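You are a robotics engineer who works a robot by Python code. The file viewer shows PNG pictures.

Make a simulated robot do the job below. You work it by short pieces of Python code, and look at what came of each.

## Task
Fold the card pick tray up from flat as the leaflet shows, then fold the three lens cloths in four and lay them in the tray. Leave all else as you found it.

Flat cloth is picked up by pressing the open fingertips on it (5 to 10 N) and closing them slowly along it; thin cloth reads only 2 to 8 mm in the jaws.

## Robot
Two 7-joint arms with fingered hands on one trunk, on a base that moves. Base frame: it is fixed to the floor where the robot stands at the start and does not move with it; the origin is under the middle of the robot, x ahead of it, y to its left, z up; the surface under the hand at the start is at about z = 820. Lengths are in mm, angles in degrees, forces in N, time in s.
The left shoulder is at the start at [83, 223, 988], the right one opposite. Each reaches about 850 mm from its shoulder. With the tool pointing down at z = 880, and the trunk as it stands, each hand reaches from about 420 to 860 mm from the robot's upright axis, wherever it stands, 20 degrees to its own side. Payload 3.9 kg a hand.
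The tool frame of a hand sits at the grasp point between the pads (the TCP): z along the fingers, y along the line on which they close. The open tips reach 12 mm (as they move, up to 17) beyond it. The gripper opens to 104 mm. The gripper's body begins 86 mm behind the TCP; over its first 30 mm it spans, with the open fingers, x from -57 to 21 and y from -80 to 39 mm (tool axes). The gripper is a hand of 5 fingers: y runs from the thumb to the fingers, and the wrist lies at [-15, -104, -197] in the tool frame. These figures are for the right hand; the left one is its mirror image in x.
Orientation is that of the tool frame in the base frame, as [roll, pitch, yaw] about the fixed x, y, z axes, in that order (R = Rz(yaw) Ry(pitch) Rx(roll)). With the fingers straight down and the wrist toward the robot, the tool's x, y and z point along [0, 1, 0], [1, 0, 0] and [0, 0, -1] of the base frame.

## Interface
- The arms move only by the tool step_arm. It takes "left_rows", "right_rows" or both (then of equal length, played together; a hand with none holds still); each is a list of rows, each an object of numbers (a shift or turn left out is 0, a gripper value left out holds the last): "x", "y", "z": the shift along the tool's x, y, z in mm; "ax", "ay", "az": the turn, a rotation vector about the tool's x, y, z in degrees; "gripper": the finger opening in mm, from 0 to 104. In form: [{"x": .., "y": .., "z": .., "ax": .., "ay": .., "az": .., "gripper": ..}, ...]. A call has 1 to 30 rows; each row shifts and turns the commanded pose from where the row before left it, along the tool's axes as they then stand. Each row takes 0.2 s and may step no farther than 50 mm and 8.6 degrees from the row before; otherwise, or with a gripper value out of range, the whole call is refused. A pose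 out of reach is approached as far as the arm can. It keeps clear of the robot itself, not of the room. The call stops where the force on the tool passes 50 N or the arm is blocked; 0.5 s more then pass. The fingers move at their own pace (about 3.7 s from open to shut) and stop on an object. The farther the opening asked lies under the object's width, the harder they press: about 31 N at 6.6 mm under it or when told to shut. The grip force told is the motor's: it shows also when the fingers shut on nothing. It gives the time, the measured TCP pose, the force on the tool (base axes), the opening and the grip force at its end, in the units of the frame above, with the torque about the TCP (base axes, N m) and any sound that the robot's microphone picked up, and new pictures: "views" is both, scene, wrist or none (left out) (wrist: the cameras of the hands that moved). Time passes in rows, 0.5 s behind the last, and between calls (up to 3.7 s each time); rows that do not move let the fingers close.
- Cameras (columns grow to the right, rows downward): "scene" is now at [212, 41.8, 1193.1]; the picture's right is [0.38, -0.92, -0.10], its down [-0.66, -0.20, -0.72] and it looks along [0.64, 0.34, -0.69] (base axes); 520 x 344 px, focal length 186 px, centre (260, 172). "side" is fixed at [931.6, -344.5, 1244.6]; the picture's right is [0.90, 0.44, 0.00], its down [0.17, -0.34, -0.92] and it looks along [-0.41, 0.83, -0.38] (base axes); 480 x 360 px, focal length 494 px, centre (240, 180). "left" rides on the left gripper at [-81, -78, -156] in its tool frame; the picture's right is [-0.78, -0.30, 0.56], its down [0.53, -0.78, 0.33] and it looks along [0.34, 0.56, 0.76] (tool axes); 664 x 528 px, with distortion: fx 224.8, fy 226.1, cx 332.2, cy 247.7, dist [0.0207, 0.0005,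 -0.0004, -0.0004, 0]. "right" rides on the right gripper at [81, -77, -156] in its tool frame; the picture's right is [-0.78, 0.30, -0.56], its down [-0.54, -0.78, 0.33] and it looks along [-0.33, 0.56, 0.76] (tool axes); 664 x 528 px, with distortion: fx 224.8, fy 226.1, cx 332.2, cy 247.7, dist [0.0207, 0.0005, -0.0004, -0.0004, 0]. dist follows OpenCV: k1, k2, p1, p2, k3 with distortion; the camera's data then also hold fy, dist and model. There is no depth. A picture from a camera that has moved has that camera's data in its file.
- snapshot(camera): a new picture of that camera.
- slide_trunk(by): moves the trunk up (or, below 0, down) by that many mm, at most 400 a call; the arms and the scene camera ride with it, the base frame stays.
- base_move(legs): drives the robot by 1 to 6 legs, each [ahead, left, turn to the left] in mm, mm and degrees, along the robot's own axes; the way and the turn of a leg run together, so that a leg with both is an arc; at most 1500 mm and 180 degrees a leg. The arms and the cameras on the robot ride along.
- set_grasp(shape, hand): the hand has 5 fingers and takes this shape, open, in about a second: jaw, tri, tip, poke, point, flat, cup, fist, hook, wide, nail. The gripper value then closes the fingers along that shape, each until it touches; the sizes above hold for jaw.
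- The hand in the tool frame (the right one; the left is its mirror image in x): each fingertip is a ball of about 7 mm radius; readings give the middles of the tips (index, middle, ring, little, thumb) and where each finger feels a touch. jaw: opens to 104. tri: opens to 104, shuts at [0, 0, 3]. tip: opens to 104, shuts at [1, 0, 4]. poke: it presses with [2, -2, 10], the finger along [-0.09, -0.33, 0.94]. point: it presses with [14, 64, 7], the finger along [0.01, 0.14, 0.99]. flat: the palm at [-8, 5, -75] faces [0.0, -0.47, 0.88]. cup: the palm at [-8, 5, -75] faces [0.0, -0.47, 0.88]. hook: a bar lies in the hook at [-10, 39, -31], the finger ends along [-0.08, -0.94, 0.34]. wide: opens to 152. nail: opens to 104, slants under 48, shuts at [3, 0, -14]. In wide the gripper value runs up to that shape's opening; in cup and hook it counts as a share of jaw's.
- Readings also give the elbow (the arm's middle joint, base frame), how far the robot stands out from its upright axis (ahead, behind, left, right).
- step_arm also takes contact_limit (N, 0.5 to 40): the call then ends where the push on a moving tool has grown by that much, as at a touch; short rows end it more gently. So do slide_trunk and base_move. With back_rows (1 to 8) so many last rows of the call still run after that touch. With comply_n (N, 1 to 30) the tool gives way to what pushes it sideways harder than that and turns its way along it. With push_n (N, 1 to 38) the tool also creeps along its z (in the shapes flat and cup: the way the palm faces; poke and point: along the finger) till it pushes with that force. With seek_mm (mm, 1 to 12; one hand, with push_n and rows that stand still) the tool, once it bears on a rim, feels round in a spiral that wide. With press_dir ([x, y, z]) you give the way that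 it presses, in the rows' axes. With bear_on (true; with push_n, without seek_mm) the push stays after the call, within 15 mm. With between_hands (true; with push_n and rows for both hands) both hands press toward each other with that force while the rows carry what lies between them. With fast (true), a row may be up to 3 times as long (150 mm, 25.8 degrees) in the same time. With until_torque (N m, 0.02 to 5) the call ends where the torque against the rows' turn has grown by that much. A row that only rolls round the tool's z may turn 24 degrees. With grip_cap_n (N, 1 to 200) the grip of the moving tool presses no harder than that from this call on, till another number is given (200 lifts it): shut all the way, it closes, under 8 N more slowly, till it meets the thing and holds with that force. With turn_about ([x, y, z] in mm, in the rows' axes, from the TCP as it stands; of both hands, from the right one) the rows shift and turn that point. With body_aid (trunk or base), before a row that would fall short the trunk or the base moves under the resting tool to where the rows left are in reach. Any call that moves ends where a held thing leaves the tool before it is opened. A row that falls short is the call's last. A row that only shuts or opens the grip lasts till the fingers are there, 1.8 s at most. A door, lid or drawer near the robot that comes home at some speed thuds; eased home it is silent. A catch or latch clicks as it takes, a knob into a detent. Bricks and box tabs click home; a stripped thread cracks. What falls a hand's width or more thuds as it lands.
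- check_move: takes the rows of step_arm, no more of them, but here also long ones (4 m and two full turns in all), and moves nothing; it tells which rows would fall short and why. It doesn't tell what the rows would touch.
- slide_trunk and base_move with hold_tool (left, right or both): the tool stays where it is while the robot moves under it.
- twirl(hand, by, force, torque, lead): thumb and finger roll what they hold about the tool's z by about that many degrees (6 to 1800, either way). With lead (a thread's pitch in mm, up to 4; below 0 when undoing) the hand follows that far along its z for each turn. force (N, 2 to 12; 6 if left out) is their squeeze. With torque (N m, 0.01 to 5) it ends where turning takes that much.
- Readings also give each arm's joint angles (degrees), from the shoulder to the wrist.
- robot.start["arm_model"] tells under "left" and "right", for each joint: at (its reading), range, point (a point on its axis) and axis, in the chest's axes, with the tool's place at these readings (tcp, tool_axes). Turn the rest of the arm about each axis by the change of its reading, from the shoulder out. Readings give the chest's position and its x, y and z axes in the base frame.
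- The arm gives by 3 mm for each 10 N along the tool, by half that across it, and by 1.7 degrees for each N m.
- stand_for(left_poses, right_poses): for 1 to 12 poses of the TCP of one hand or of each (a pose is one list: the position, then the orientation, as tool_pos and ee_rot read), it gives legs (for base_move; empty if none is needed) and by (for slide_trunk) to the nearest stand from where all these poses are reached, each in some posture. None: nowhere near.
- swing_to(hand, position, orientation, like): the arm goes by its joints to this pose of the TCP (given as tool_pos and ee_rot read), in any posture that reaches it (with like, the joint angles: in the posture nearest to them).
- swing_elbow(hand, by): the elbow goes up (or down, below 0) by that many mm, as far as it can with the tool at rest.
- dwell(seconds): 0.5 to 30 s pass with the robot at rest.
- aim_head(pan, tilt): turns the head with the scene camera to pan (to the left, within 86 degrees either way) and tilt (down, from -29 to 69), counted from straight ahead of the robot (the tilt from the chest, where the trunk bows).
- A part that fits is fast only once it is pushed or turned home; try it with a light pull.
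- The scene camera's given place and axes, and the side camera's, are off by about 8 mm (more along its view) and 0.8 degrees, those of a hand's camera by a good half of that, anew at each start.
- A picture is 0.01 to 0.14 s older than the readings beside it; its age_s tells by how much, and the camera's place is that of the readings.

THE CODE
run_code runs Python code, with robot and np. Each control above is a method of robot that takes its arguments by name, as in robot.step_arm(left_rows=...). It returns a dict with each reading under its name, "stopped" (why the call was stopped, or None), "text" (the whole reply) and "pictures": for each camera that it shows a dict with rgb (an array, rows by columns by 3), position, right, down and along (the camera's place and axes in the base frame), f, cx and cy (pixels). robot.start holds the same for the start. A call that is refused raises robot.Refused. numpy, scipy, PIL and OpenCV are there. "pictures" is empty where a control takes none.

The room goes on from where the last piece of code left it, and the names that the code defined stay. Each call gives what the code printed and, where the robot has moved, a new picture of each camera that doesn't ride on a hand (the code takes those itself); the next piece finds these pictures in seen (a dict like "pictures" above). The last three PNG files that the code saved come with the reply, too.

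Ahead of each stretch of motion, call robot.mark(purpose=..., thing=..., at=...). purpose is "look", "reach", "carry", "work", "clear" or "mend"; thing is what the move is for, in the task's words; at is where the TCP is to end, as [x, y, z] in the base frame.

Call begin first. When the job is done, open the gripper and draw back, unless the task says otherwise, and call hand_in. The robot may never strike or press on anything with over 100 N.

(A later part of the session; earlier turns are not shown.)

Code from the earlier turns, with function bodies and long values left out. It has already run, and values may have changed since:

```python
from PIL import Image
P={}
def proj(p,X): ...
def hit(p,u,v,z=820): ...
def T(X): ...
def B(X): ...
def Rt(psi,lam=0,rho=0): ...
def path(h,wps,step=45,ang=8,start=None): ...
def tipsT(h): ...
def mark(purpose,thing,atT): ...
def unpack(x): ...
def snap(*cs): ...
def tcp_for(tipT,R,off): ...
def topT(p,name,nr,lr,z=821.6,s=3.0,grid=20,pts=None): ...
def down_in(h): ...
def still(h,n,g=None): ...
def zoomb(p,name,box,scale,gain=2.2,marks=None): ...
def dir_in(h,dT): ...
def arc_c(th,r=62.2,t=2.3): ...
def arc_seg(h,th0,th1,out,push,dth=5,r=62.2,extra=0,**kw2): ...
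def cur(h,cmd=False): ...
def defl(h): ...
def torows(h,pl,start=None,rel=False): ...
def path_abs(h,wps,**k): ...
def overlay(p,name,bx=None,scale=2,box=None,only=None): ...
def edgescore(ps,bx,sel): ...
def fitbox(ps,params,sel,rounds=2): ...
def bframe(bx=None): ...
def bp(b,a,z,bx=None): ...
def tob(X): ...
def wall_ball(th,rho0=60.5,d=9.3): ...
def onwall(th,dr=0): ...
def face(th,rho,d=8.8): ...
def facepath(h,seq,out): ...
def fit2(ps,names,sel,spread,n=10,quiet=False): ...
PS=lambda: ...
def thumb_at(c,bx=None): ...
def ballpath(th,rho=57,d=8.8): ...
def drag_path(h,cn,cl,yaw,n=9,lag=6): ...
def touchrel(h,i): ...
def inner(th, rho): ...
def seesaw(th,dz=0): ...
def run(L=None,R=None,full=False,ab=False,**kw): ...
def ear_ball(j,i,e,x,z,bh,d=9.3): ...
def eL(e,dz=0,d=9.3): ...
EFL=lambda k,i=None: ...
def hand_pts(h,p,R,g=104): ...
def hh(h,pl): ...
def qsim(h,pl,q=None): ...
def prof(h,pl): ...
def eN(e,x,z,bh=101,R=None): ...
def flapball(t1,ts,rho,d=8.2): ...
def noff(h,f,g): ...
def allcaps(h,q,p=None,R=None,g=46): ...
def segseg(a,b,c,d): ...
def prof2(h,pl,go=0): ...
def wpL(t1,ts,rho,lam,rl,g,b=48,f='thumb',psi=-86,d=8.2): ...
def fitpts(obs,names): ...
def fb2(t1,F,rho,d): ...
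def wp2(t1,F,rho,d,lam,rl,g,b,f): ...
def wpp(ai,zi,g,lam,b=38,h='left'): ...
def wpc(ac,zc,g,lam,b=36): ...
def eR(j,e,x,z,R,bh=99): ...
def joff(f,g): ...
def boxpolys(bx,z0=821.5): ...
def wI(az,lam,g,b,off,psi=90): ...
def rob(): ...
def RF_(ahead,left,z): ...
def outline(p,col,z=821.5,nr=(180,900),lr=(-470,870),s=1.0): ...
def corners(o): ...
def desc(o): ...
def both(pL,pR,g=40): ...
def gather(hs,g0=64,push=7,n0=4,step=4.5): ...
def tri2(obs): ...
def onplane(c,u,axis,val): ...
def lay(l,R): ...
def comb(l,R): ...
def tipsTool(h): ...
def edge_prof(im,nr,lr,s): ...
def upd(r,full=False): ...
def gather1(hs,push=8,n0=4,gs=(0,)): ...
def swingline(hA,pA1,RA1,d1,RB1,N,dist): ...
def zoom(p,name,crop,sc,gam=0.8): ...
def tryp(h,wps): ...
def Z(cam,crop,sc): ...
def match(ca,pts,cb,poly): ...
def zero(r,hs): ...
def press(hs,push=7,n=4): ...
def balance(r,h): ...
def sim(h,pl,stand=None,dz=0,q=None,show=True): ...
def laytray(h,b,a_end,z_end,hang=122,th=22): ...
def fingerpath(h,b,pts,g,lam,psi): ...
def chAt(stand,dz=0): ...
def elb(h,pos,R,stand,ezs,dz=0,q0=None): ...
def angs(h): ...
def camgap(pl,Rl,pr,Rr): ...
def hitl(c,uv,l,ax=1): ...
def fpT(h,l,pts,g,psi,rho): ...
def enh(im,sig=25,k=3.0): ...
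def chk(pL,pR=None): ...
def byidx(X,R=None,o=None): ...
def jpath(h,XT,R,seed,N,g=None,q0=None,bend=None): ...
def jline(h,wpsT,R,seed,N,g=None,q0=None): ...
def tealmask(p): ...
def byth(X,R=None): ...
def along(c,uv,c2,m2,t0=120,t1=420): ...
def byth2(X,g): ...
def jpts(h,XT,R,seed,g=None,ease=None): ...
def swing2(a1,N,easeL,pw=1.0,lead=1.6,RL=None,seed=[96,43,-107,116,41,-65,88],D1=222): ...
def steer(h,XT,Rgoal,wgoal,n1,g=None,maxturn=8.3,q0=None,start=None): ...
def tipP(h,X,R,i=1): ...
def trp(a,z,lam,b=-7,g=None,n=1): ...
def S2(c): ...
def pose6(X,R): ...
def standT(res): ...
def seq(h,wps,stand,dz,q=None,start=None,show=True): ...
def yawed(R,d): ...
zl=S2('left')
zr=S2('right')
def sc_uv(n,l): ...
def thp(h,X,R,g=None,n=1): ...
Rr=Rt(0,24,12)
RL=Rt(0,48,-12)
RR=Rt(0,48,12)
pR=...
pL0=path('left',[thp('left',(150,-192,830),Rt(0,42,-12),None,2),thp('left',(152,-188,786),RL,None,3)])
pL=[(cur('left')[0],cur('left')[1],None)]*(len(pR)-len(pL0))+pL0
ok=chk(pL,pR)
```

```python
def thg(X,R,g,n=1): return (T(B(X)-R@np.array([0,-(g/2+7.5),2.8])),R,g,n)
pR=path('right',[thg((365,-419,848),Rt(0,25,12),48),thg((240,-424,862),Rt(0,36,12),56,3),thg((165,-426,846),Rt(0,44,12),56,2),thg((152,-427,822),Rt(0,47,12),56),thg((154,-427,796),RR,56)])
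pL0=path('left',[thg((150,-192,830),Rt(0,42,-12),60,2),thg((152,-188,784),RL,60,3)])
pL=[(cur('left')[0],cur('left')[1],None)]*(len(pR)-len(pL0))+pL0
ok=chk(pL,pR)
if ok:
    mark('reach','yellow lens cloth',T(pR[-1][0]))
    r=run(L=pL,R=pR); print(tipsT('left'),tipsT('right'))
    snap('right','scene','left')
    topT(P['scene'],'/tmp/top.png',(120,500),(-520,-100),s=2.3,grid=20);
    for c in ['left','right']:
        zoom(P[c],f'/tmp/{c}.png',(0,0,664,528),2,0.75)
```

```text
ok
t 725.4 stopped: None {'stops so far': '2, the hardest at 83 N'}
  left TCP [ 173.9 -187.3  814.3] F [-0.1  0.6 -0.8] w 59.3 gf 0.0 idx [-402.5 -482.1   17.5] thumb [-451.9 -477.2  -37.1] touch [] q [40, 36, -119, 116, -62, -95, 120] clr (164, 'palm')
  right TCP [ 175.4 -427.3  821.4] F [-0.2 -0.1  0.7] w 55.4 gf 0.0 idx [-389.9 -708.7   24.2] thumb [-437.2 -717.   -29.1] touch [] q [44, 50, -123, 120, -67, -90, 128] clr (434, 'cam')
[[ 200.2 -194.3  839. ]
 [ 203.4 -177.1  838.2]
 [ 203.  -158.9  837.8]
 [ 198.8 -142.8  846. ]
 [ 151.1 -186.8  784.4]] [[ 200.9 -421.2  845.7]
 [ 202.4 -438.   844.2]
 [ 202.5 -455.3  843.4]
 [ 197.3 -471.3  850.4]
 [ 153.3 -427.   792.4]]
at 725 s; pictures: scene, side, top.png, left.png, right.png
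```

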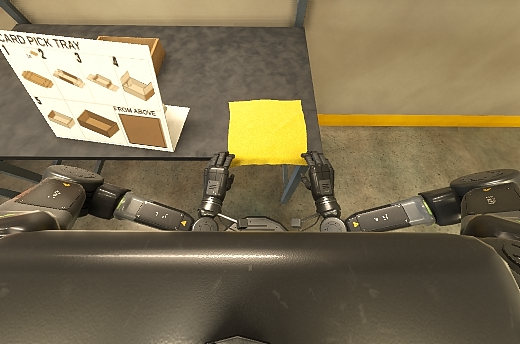

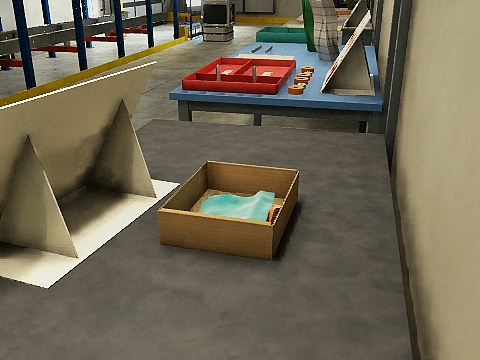

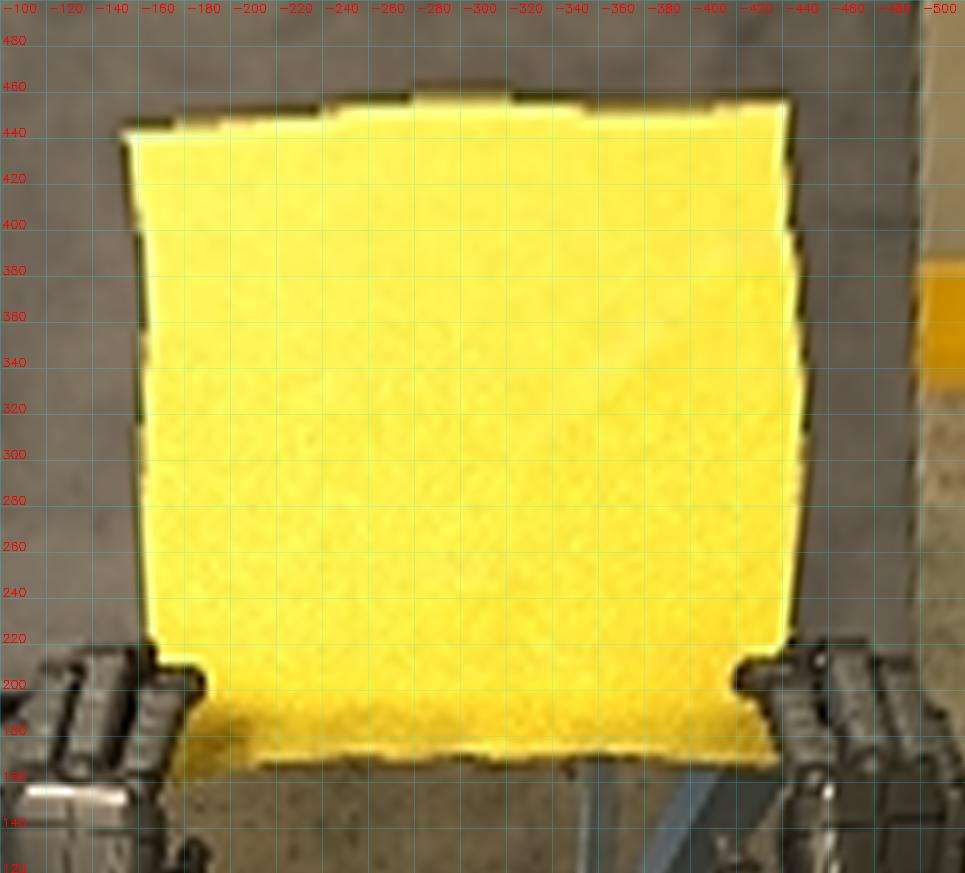

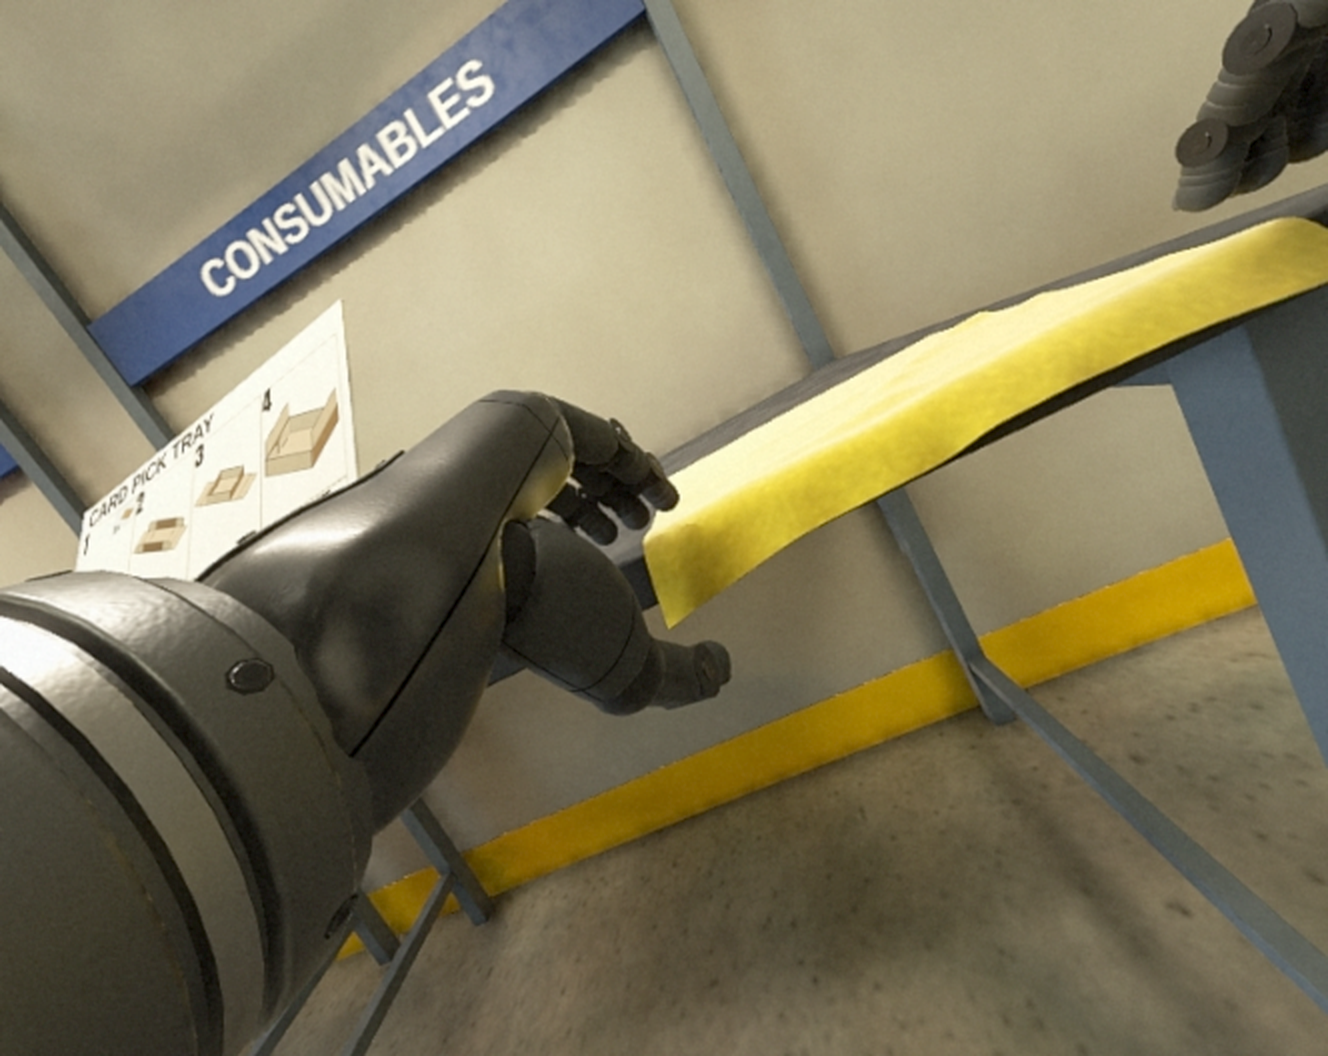

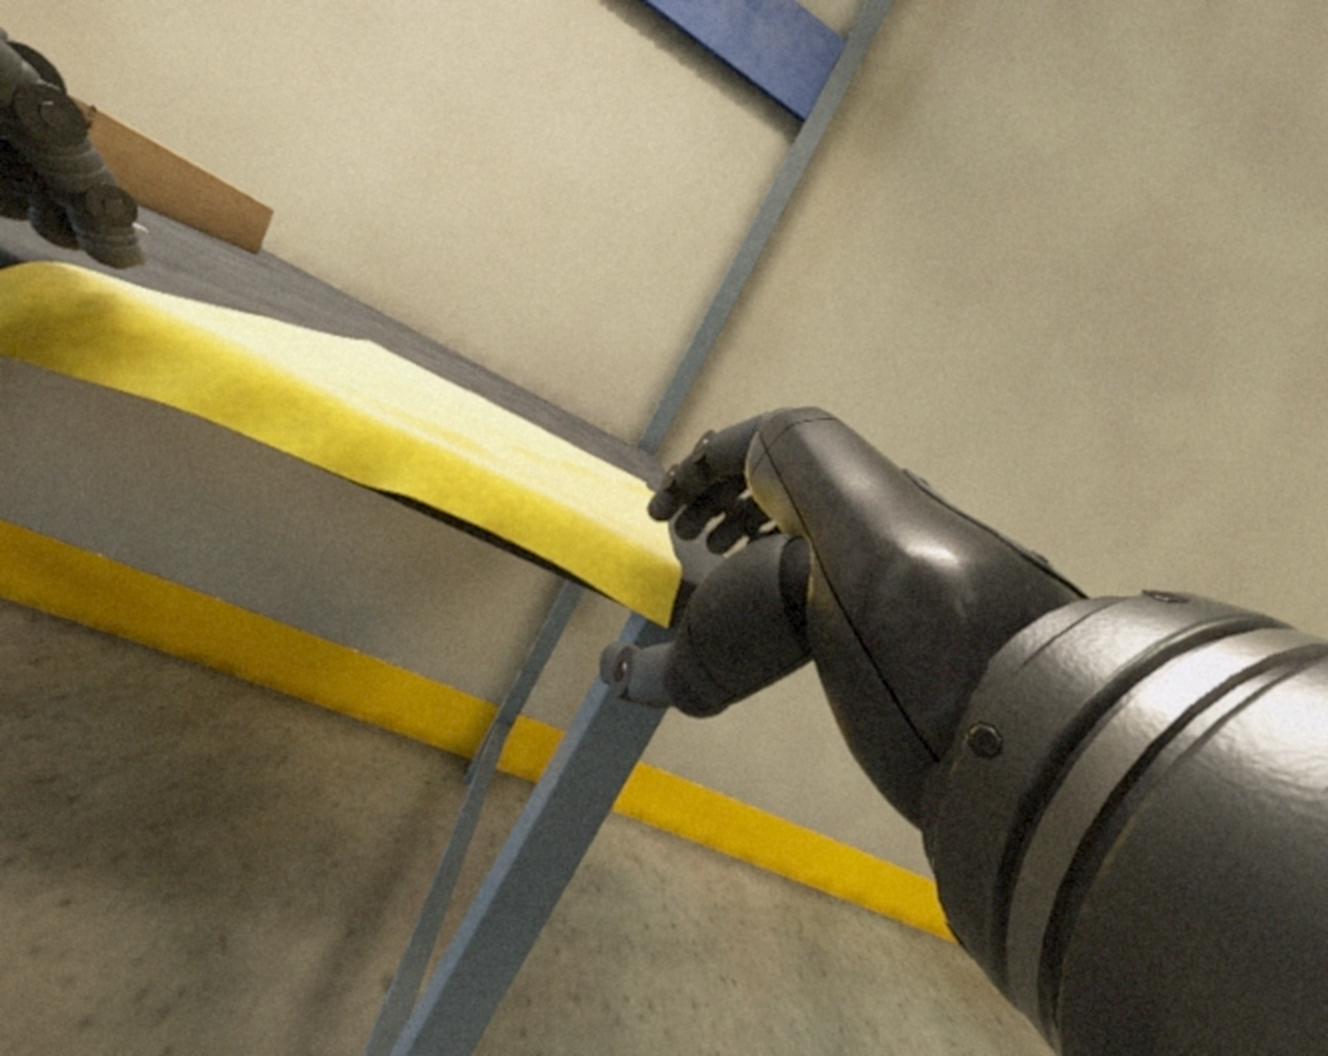

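```python
def sc_uv(n,l): return ('scene',tuple(proj(P['scene'],B([n-0.0,l,821.6])[None])[0]))
print(T(P['scene']['position']))
h=lambda c,uv,l: np.round(hitl(c,(uv[0]/2-.5,uv[1]/2-.5),l),1)
print('L corner',[h('left',(668,629),l) for l in (-164,-168,-172,-176)])
print('R corner',[h('right',(668,628),l) for l in (-440,-444,-448,-452)])
print('L edge by right cam',[h('right',(0,356),l) for l in (-175,-185,-195)])
print('R edge by left cam',[h('left',(1327,268),l) for l in (-415,-425,-435)])
for uv in [(700,603),(740,575),(780,550),(820,527)]: print(uv,[np.round(hitl('left',(uv[0]/2-.5,uv[1]/2-.5),n,0),1) for n in (172,178,184)])
for uv in [(640,612),(600,592),(560,572)]: print(uv,[np.round(hitl('right',(uv[0]/2-.5,uv[1]/2-.5),n,0),1) for n in (174,180,186)])
# table's front top edge
print('table edge',[T(hit(P['left'],u/2-.5,v/2-.5,820.4)) for u,v in [(640,556),(620,567)]],[T(hit(P['right'],u/2-.5,v/2-.5,820.4)) for u,v in [(688,582)]])
zoom(P['scene'],'/tmp/s.png',(195,90,335,200),8,1.0)
```

```text
[ -97.8 -262.9 1394.7]
L corner [array([ 205.3, -164. ,  780.5]), array([ 192.9, -168. ,  785.8]), array([ 180.6, -172. ,  791. ]), array([ 168.3, -176. ,  796.2])]
R corner [array([ 156.6, -440. ,  811.2]), array([ 168.6, -444. ,  806.3]), array([ 180.5, -448. ,  801.4]), array([ 192.4, -452. ,  796.5])]
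L edge by right cam [array([ 199.6, -175. ,  783.7]), array([ 189.8, -185. ,  788.2]), array([ 180.1, -195. ,  792.6])]
R edge by left cam [array([ 171.7, -415. ,  810.9]), array([ 181. , -425. ,  807.8]), array([ 190.3, -435. ,  804.8])]
(700, 603) [array([ 172. , -192.1,  798.8]), array([ 178. , -190.7,  796.4]), array([ 184. , -189.4,  794. ])]
(740, 575) [array([ 172. , -211.9,  802.2]), array([ 178. , -211.3,  799.9]), array([ 184. , -210.6,  797.6])]
(780, 550) [array([ 172. , -230.4,  804.3]), array([ 178. , -230.4,  802.1]), array([ 184. , -230.4,  799.9])]
(820, 527) [array([ 172. , -247.9,  805.7]), array([ 178. , -248.5,  803.5]), array([ 184. , -249.1,  801.4])]
(640, 612) [array([ 174. , -431.5,  805.3]), array([ 180. , -433. ,  802.9]), array([ 186. , -434.5,  800.5])]
(600, 592) [array([ 174. , -412.2,  806. ]), array([ 180. , -413.1,  803.6]), array([ 186. , -414. ,  801.2])]
(560, 572) [array([ 174. , -393.6,  806.6]), array([ 180. , -393.9,  804.2]), array([ 186. , -394.1,  801.9])]
table edge [array([ 202.6, -170.9,  820.4]), array([ 201.1, -160.1,  820.4])] [array([ 194.3, -450.1,  820.4])]
at 725 s; pictures: s.png
```

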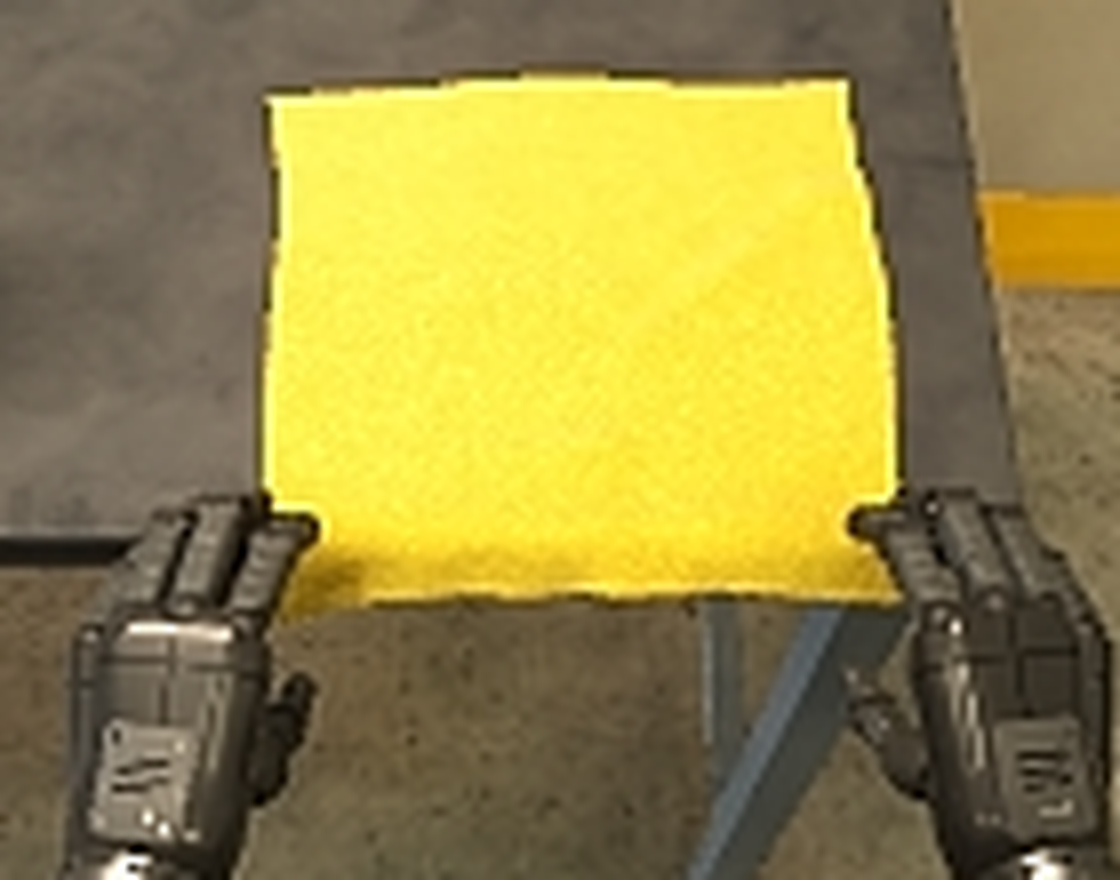

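```python
lL,lR=-191,-428
pL=path('left',[thg((174,-190,780),RL,60),thg((193,lL,780),RL,60),thg((193,lL,786),RL,60),thg((188,lL,794),RL,56),thg((184,lL,803),RL,52),thg((182,lL,812),RL,48),thg((184,lL,817),RL,44)])
pR=path('right',[thg((174,lR,790),RR,56),thg((192,lR,790),RR,56),thg((192,lR,795),RR,56),thg((190,lR,801),RR,52),thg((188,lR,807),RR,48),thg((187,lR,813),RR,44),thg((188,lR,817),RR,44)])
ok=chk(pL,pR); both(pL,pR)
if ok:
    mark('reach','yellow lens cloth',T(pR[-1][0]))
    r=run(L=pL,R=pR,contact_limit=8); print(tipsT('left'),tipsT('right'))
    snap('right','scene','left')
    for c in ['left','right']:
        zoom(P[c],f'/tmp/{c}.png',(0,0,664,528),2,0.75)
```

```text
ok
hands (78, 'cam-cam')
t 729.3 stopped: None {'stops so far': '2, the hardest at 83 N'}
  left TCP [ 202.4 -190.8  841.1] F [ 0.2  0.8 -1. ] w 43.9 gf 0.0 idx [-378.2 -483.6   39.9] thumb [-418.  -480.2   -4. ] touch [] q [44, 38, -115, 120, -58, -92, 117] clr (160, 'palm')
  right TCP [ 205.9 -428.4  840.5] F [-0.1 -0.5  0.8] w 42.1 gf 0.0 idx [-363.4 -707.7   39.2] thumb [-403.1 -716.5   -5.5] touch [] q [49, 52, -121, 122, -63, -86, 127] clr (425, 'cam')
[[ 224.4 -197.   861.4]
 [ 226.4 -180.6  858.9]
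 [ 225.6 -163.5  859.4]
 [ 221.  -146.4  865.6]
 [ 184.8 -191.6  817.5]] [[ 227.5 -421.6  860.7]
 [ 230.2 -438.6  857.6]
 [ 229.2 -456.1  858.5]
 [ 224.9 -471.6  865.3]
 [ 187.4 -428.3  816. ]]
at 729 s; pictures: scene, side, left.png, right.png
```

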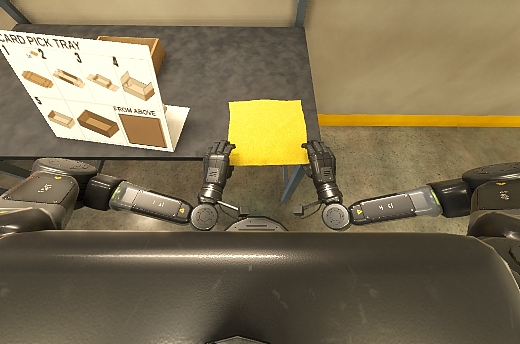

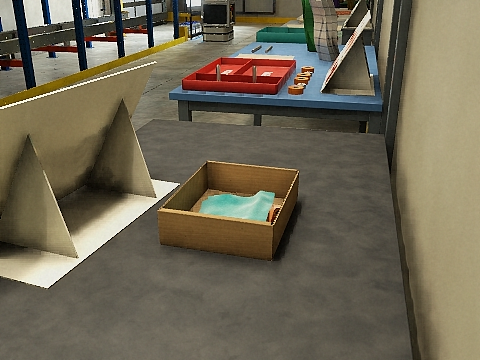

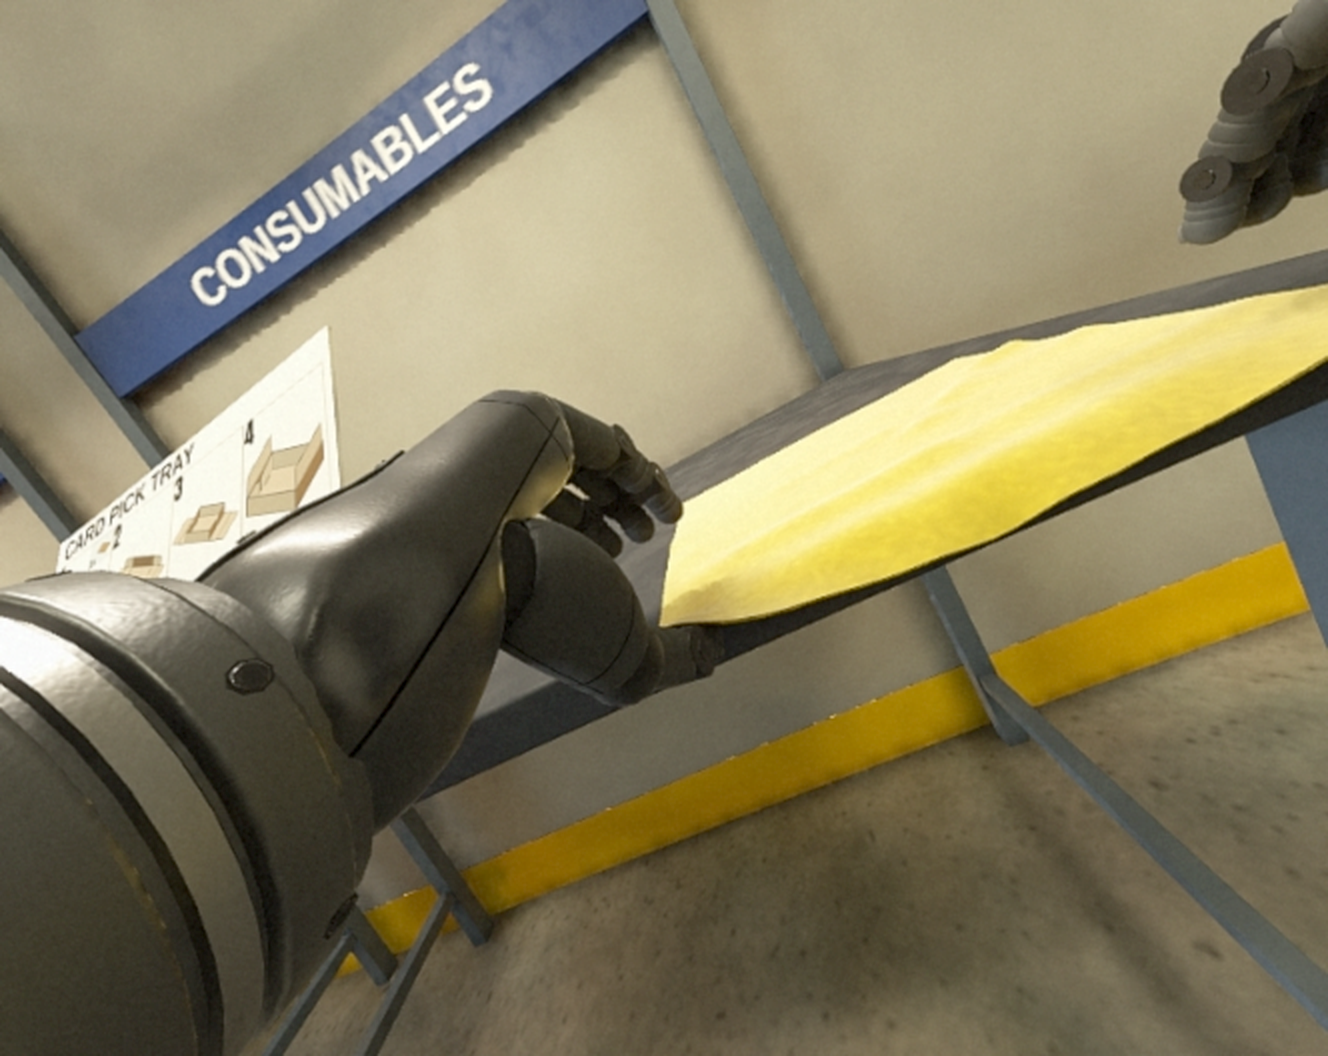

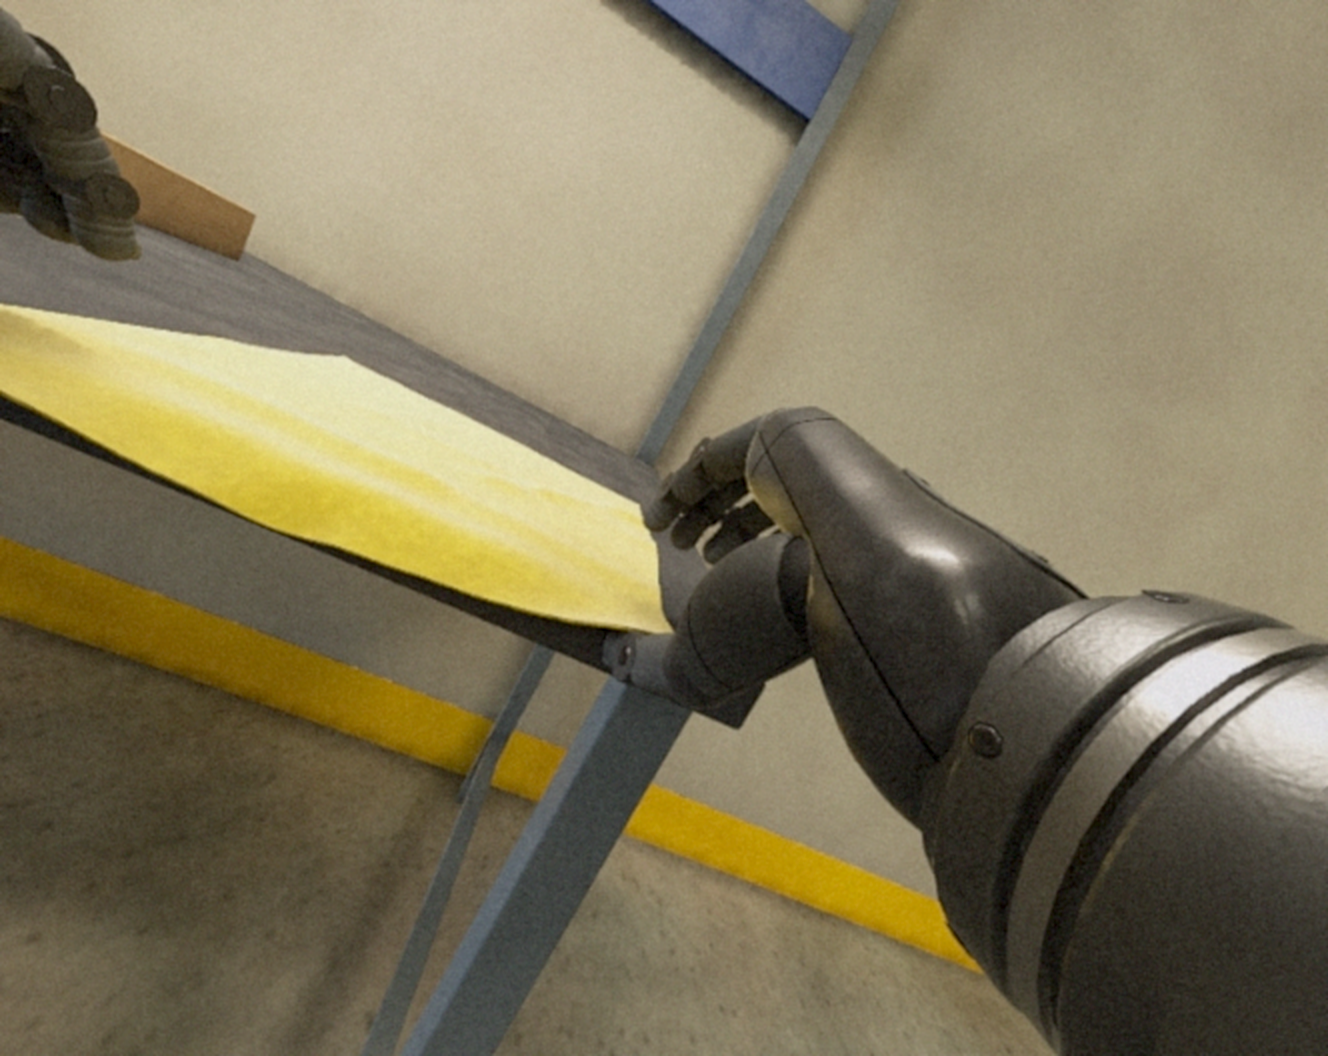

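```python
gs=[40,34,28,22,16,12]
pL=path('left',[thg((187+0.4*i,lL,819+0.6*i),RL,g) for i,g in enumerate(gs)]+[thg((190,lL,823),RL,0)])
pR=path('right',[thg((190+0.4*i,lR,819+0.6*i),RR,g) for i,g in enumerate(gs)]+[thg((193,lR,823),RR,0)])
pL+=[pL[-1]]*3; pR+=[pR[-1]]*3
ok=chk(pL,pR)
if ok:
    mark('reach','yellow lens cloth',T(pR[-1][0]))
    r=run(L=pL,R=pR,grip_cap_n=12); print(tipsT('left'),tipsT('right'))
    snap('right','scene','left')
    for c in ['left','right']:
        zoom(P[c],f'/tmp/{c}.png',(200,150,500,400),4,0.7)
    topT(P['scene'],'/tmp/top.png',(120,500),(-520,-100),s=2.3,grid=20);
```

```text
ok
t 731.8 stopped: None {'stops so far': '2, the hardest at 83 N'}
  left TCP [ 192.4 -190.5  830.2] F [-0.2  0.9 -0.7] w 0.0 gf 11.9 idx [-406.1 -485.3    9.3] thumb [-412.8 -478.5   -0.9] touch [] q [43, 37, -117, 118, -60, -93, 118] clr (162, 'palm')
  right TCP [ 195.9 -428.5  830.9] F [-0.1 -0.1  1.2] w 0.0 gf 12.2 idx [-390.9 -709.2    9.8] thumb [-3.976e+02 -7.160e+02 -1.000e-01] touch [(2, [4.5, -2.9, -6.6])] q [47, 51, -121, 120, -65, -87, 128] clr (427, 'cam')
[[ 196.5 -197.3  830.8]
 [ 199.6 -180.1  828.4]
 [ 196.4 -162.9  825.8]
 [ 192.  -146.6  833.1]
 [ 190.1 -190.1  820.6]] [[ 199.9 -421.7  831.3]
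 [ 203.7 -438.4  830.1]
 [ 201.1 -455.4  826. ]
 [ 195.8 -473.3  833.4]
 [ 192.9 -428.1  821.4]]
at 732 s; pictures: scene, side, left.png, right.png, top.png
```

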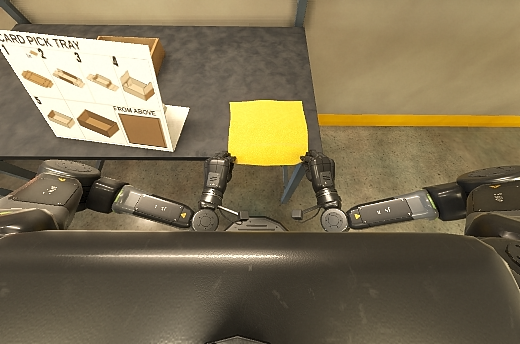

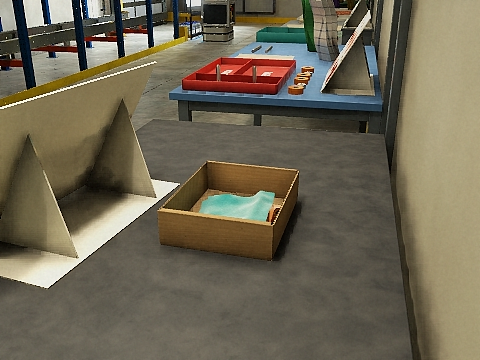

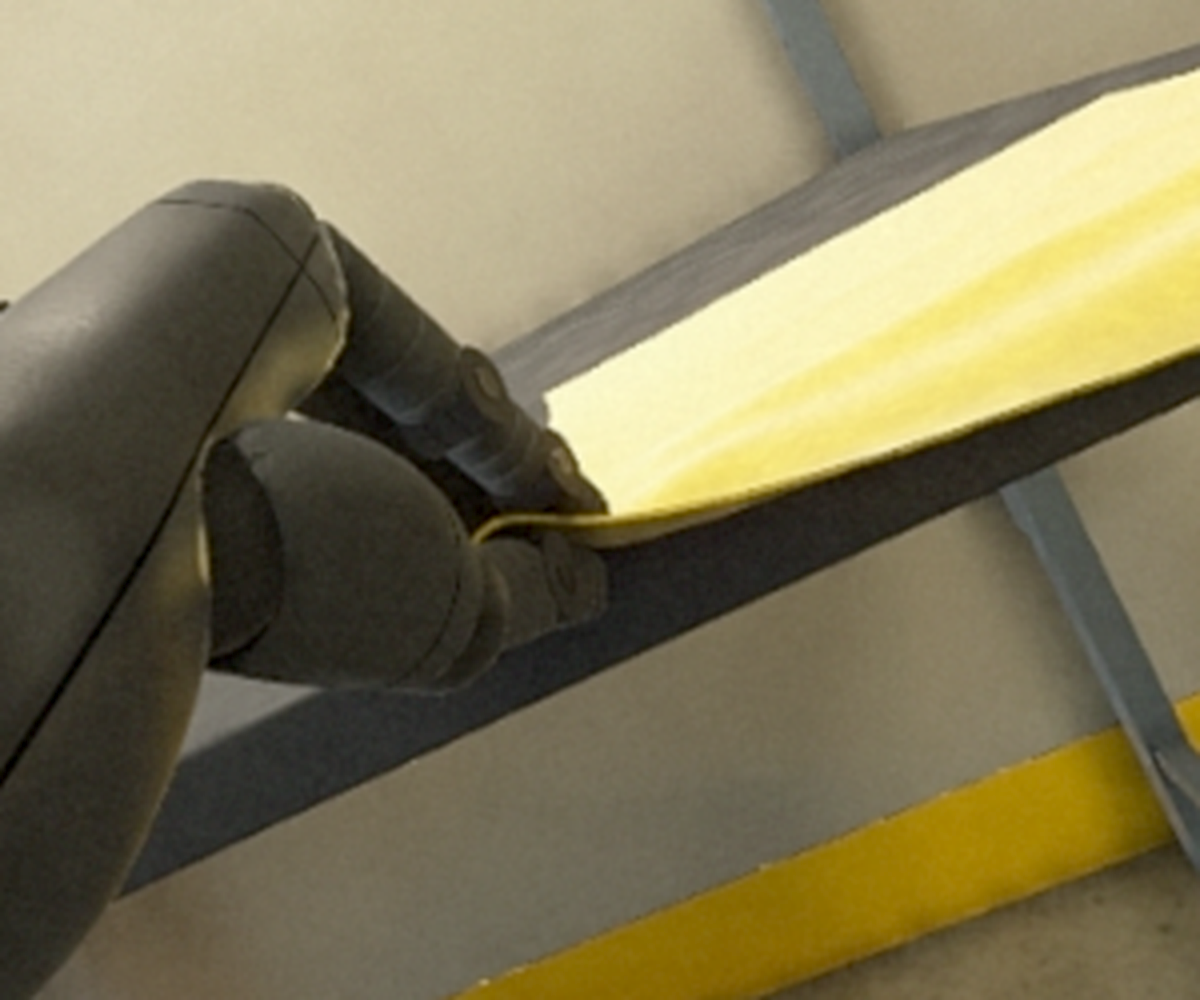

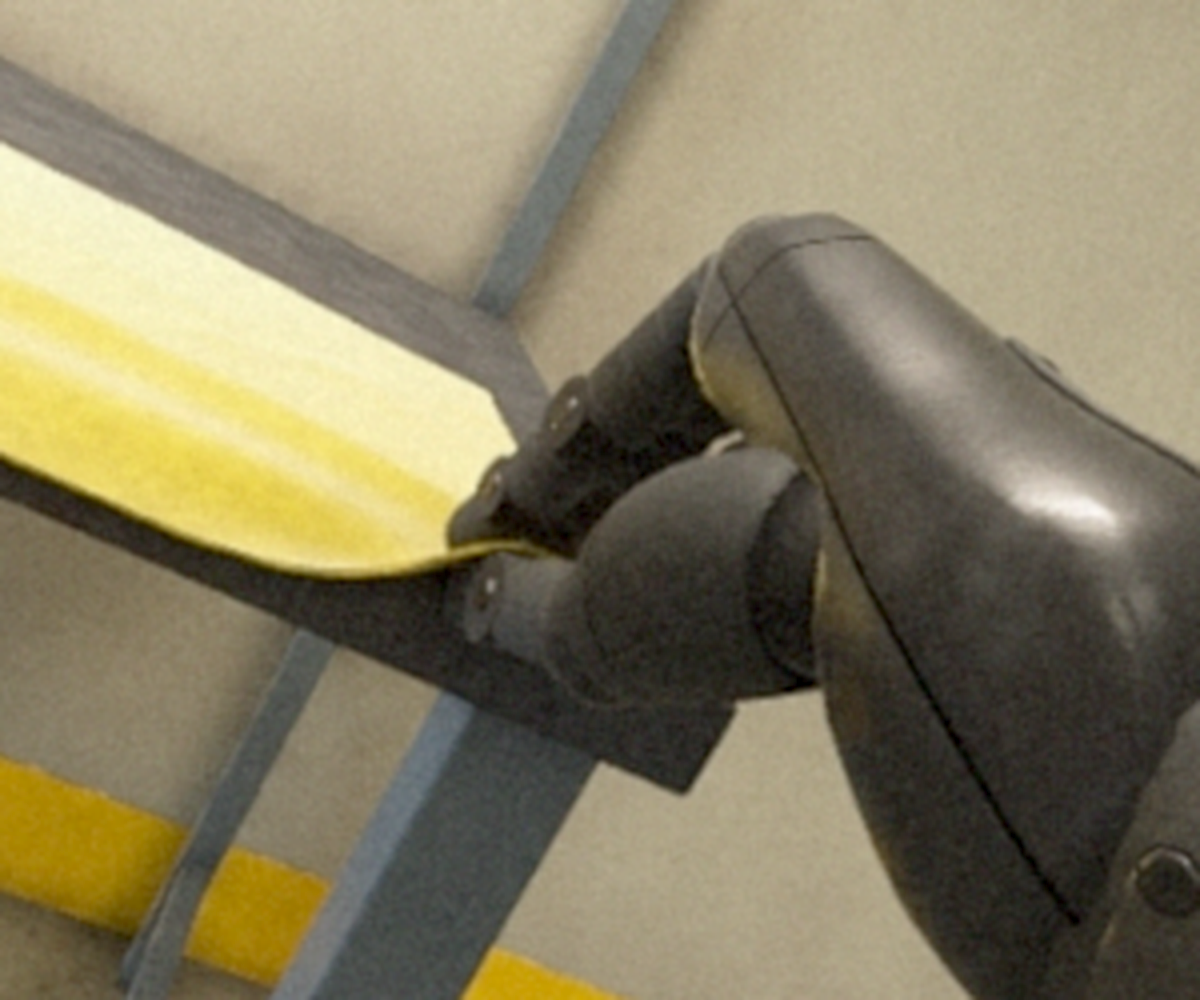

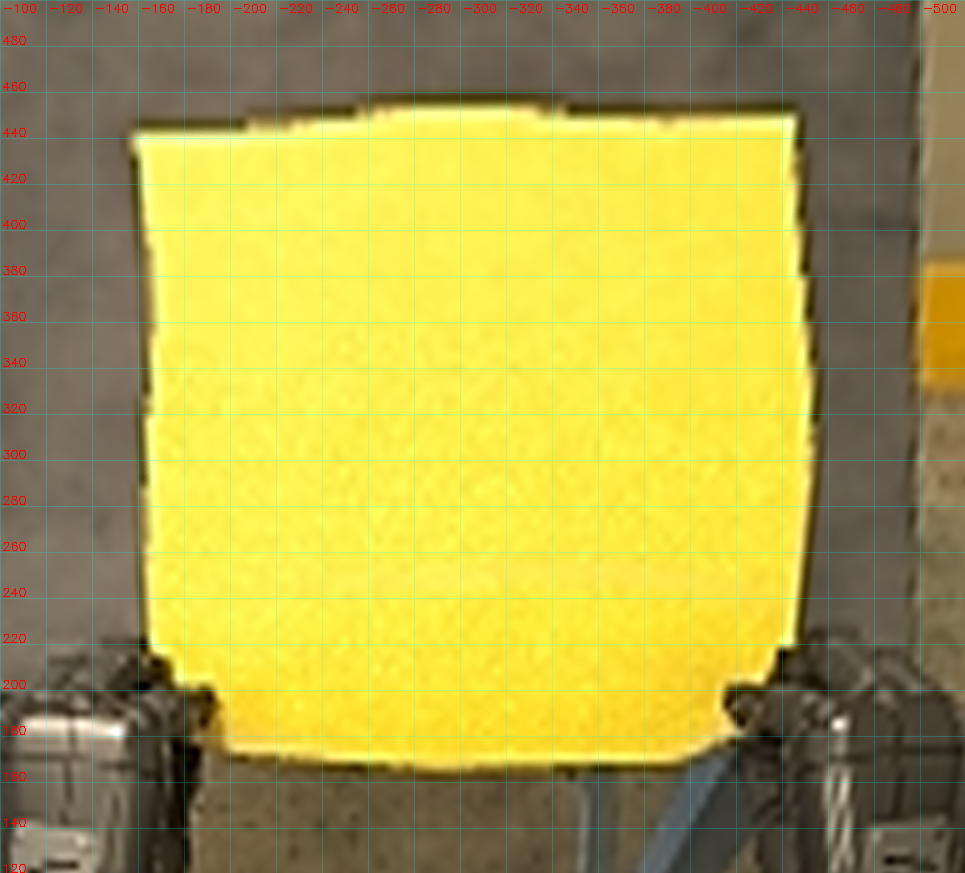

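```python
fL,fR=310,315
def fo(x,z,lam,dl,g=None,n=1):
    return ((fL+x,-190.5+dl,821+z),Rt(0,lam,-12),g,n),((fR+x,-429+dl,821+z),Rt(0,lam,12),g,n)
W=[fo(-116,18,47,0),fo(-106,36,43,0.5),fo(-90,56,38,1),fo(-72,74,32,1.5),fo(-52,92,26,2),fo(-30,106,19,2.5),fo(-6,114,12,3),fo(18,111,6,4)]
pL=path('left',[w[0] for w in W]); pR=path('right',[w[1] for w in W])
prof('left',pL); prof('right',pR); both(pL,pR,0); ok=chk(pL,pR)
if ok:
    mark('work','yellow lens cloth',T(pR[-1][0]))
    r=run(L=pL,R=pR)
    snap('right','scene','left')
    for c in ['left','right']:
        zoom(P[c],f'/tmp/{c}.png',(0,0,664,528),2,0.9)
    topT(P['scene'],'/tmp/top.png',(160,540),(-520,-100),s=2.3,grid=20);
```

```text
162p 160p 154p 148p 140p 133p 126p 120p [77, 42, -92, 118, 33, -67, 91]
428c 426c 422c 416c 408c 398c 381c 364c [90, 52, -108, 118, 36, -53, 92]
hands (78, 'cam-cam')
ok
t 735.2 stopped: None {'stops so far': '2, the hardest at 83 N'}
  left TCP [ 330.  -186.4  930.3] F [ 1.2  0.4 -0.1] w 0.0 gf 11.5 idx [-270.7 -476.5  106.3] thumb [-278.2 -466.3  105.1] touch [] q [77, 42, -92, 118, 33, -67, 91] clr (120, 'palm')
  right TCP [ 335.4 -424.9  930.4] F [-0.3  0.1  0.4] w 0.0 gf 12.2 idx [-251.8 -696.2  106.6] thumb [-260.1 -705.1  104.6] touch [] q [91, 52, -109, 118, 36, -53, 92] clr (363, 'cam')
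at 735 s; pictures: scene, side, left.png, right.png, top.png
```

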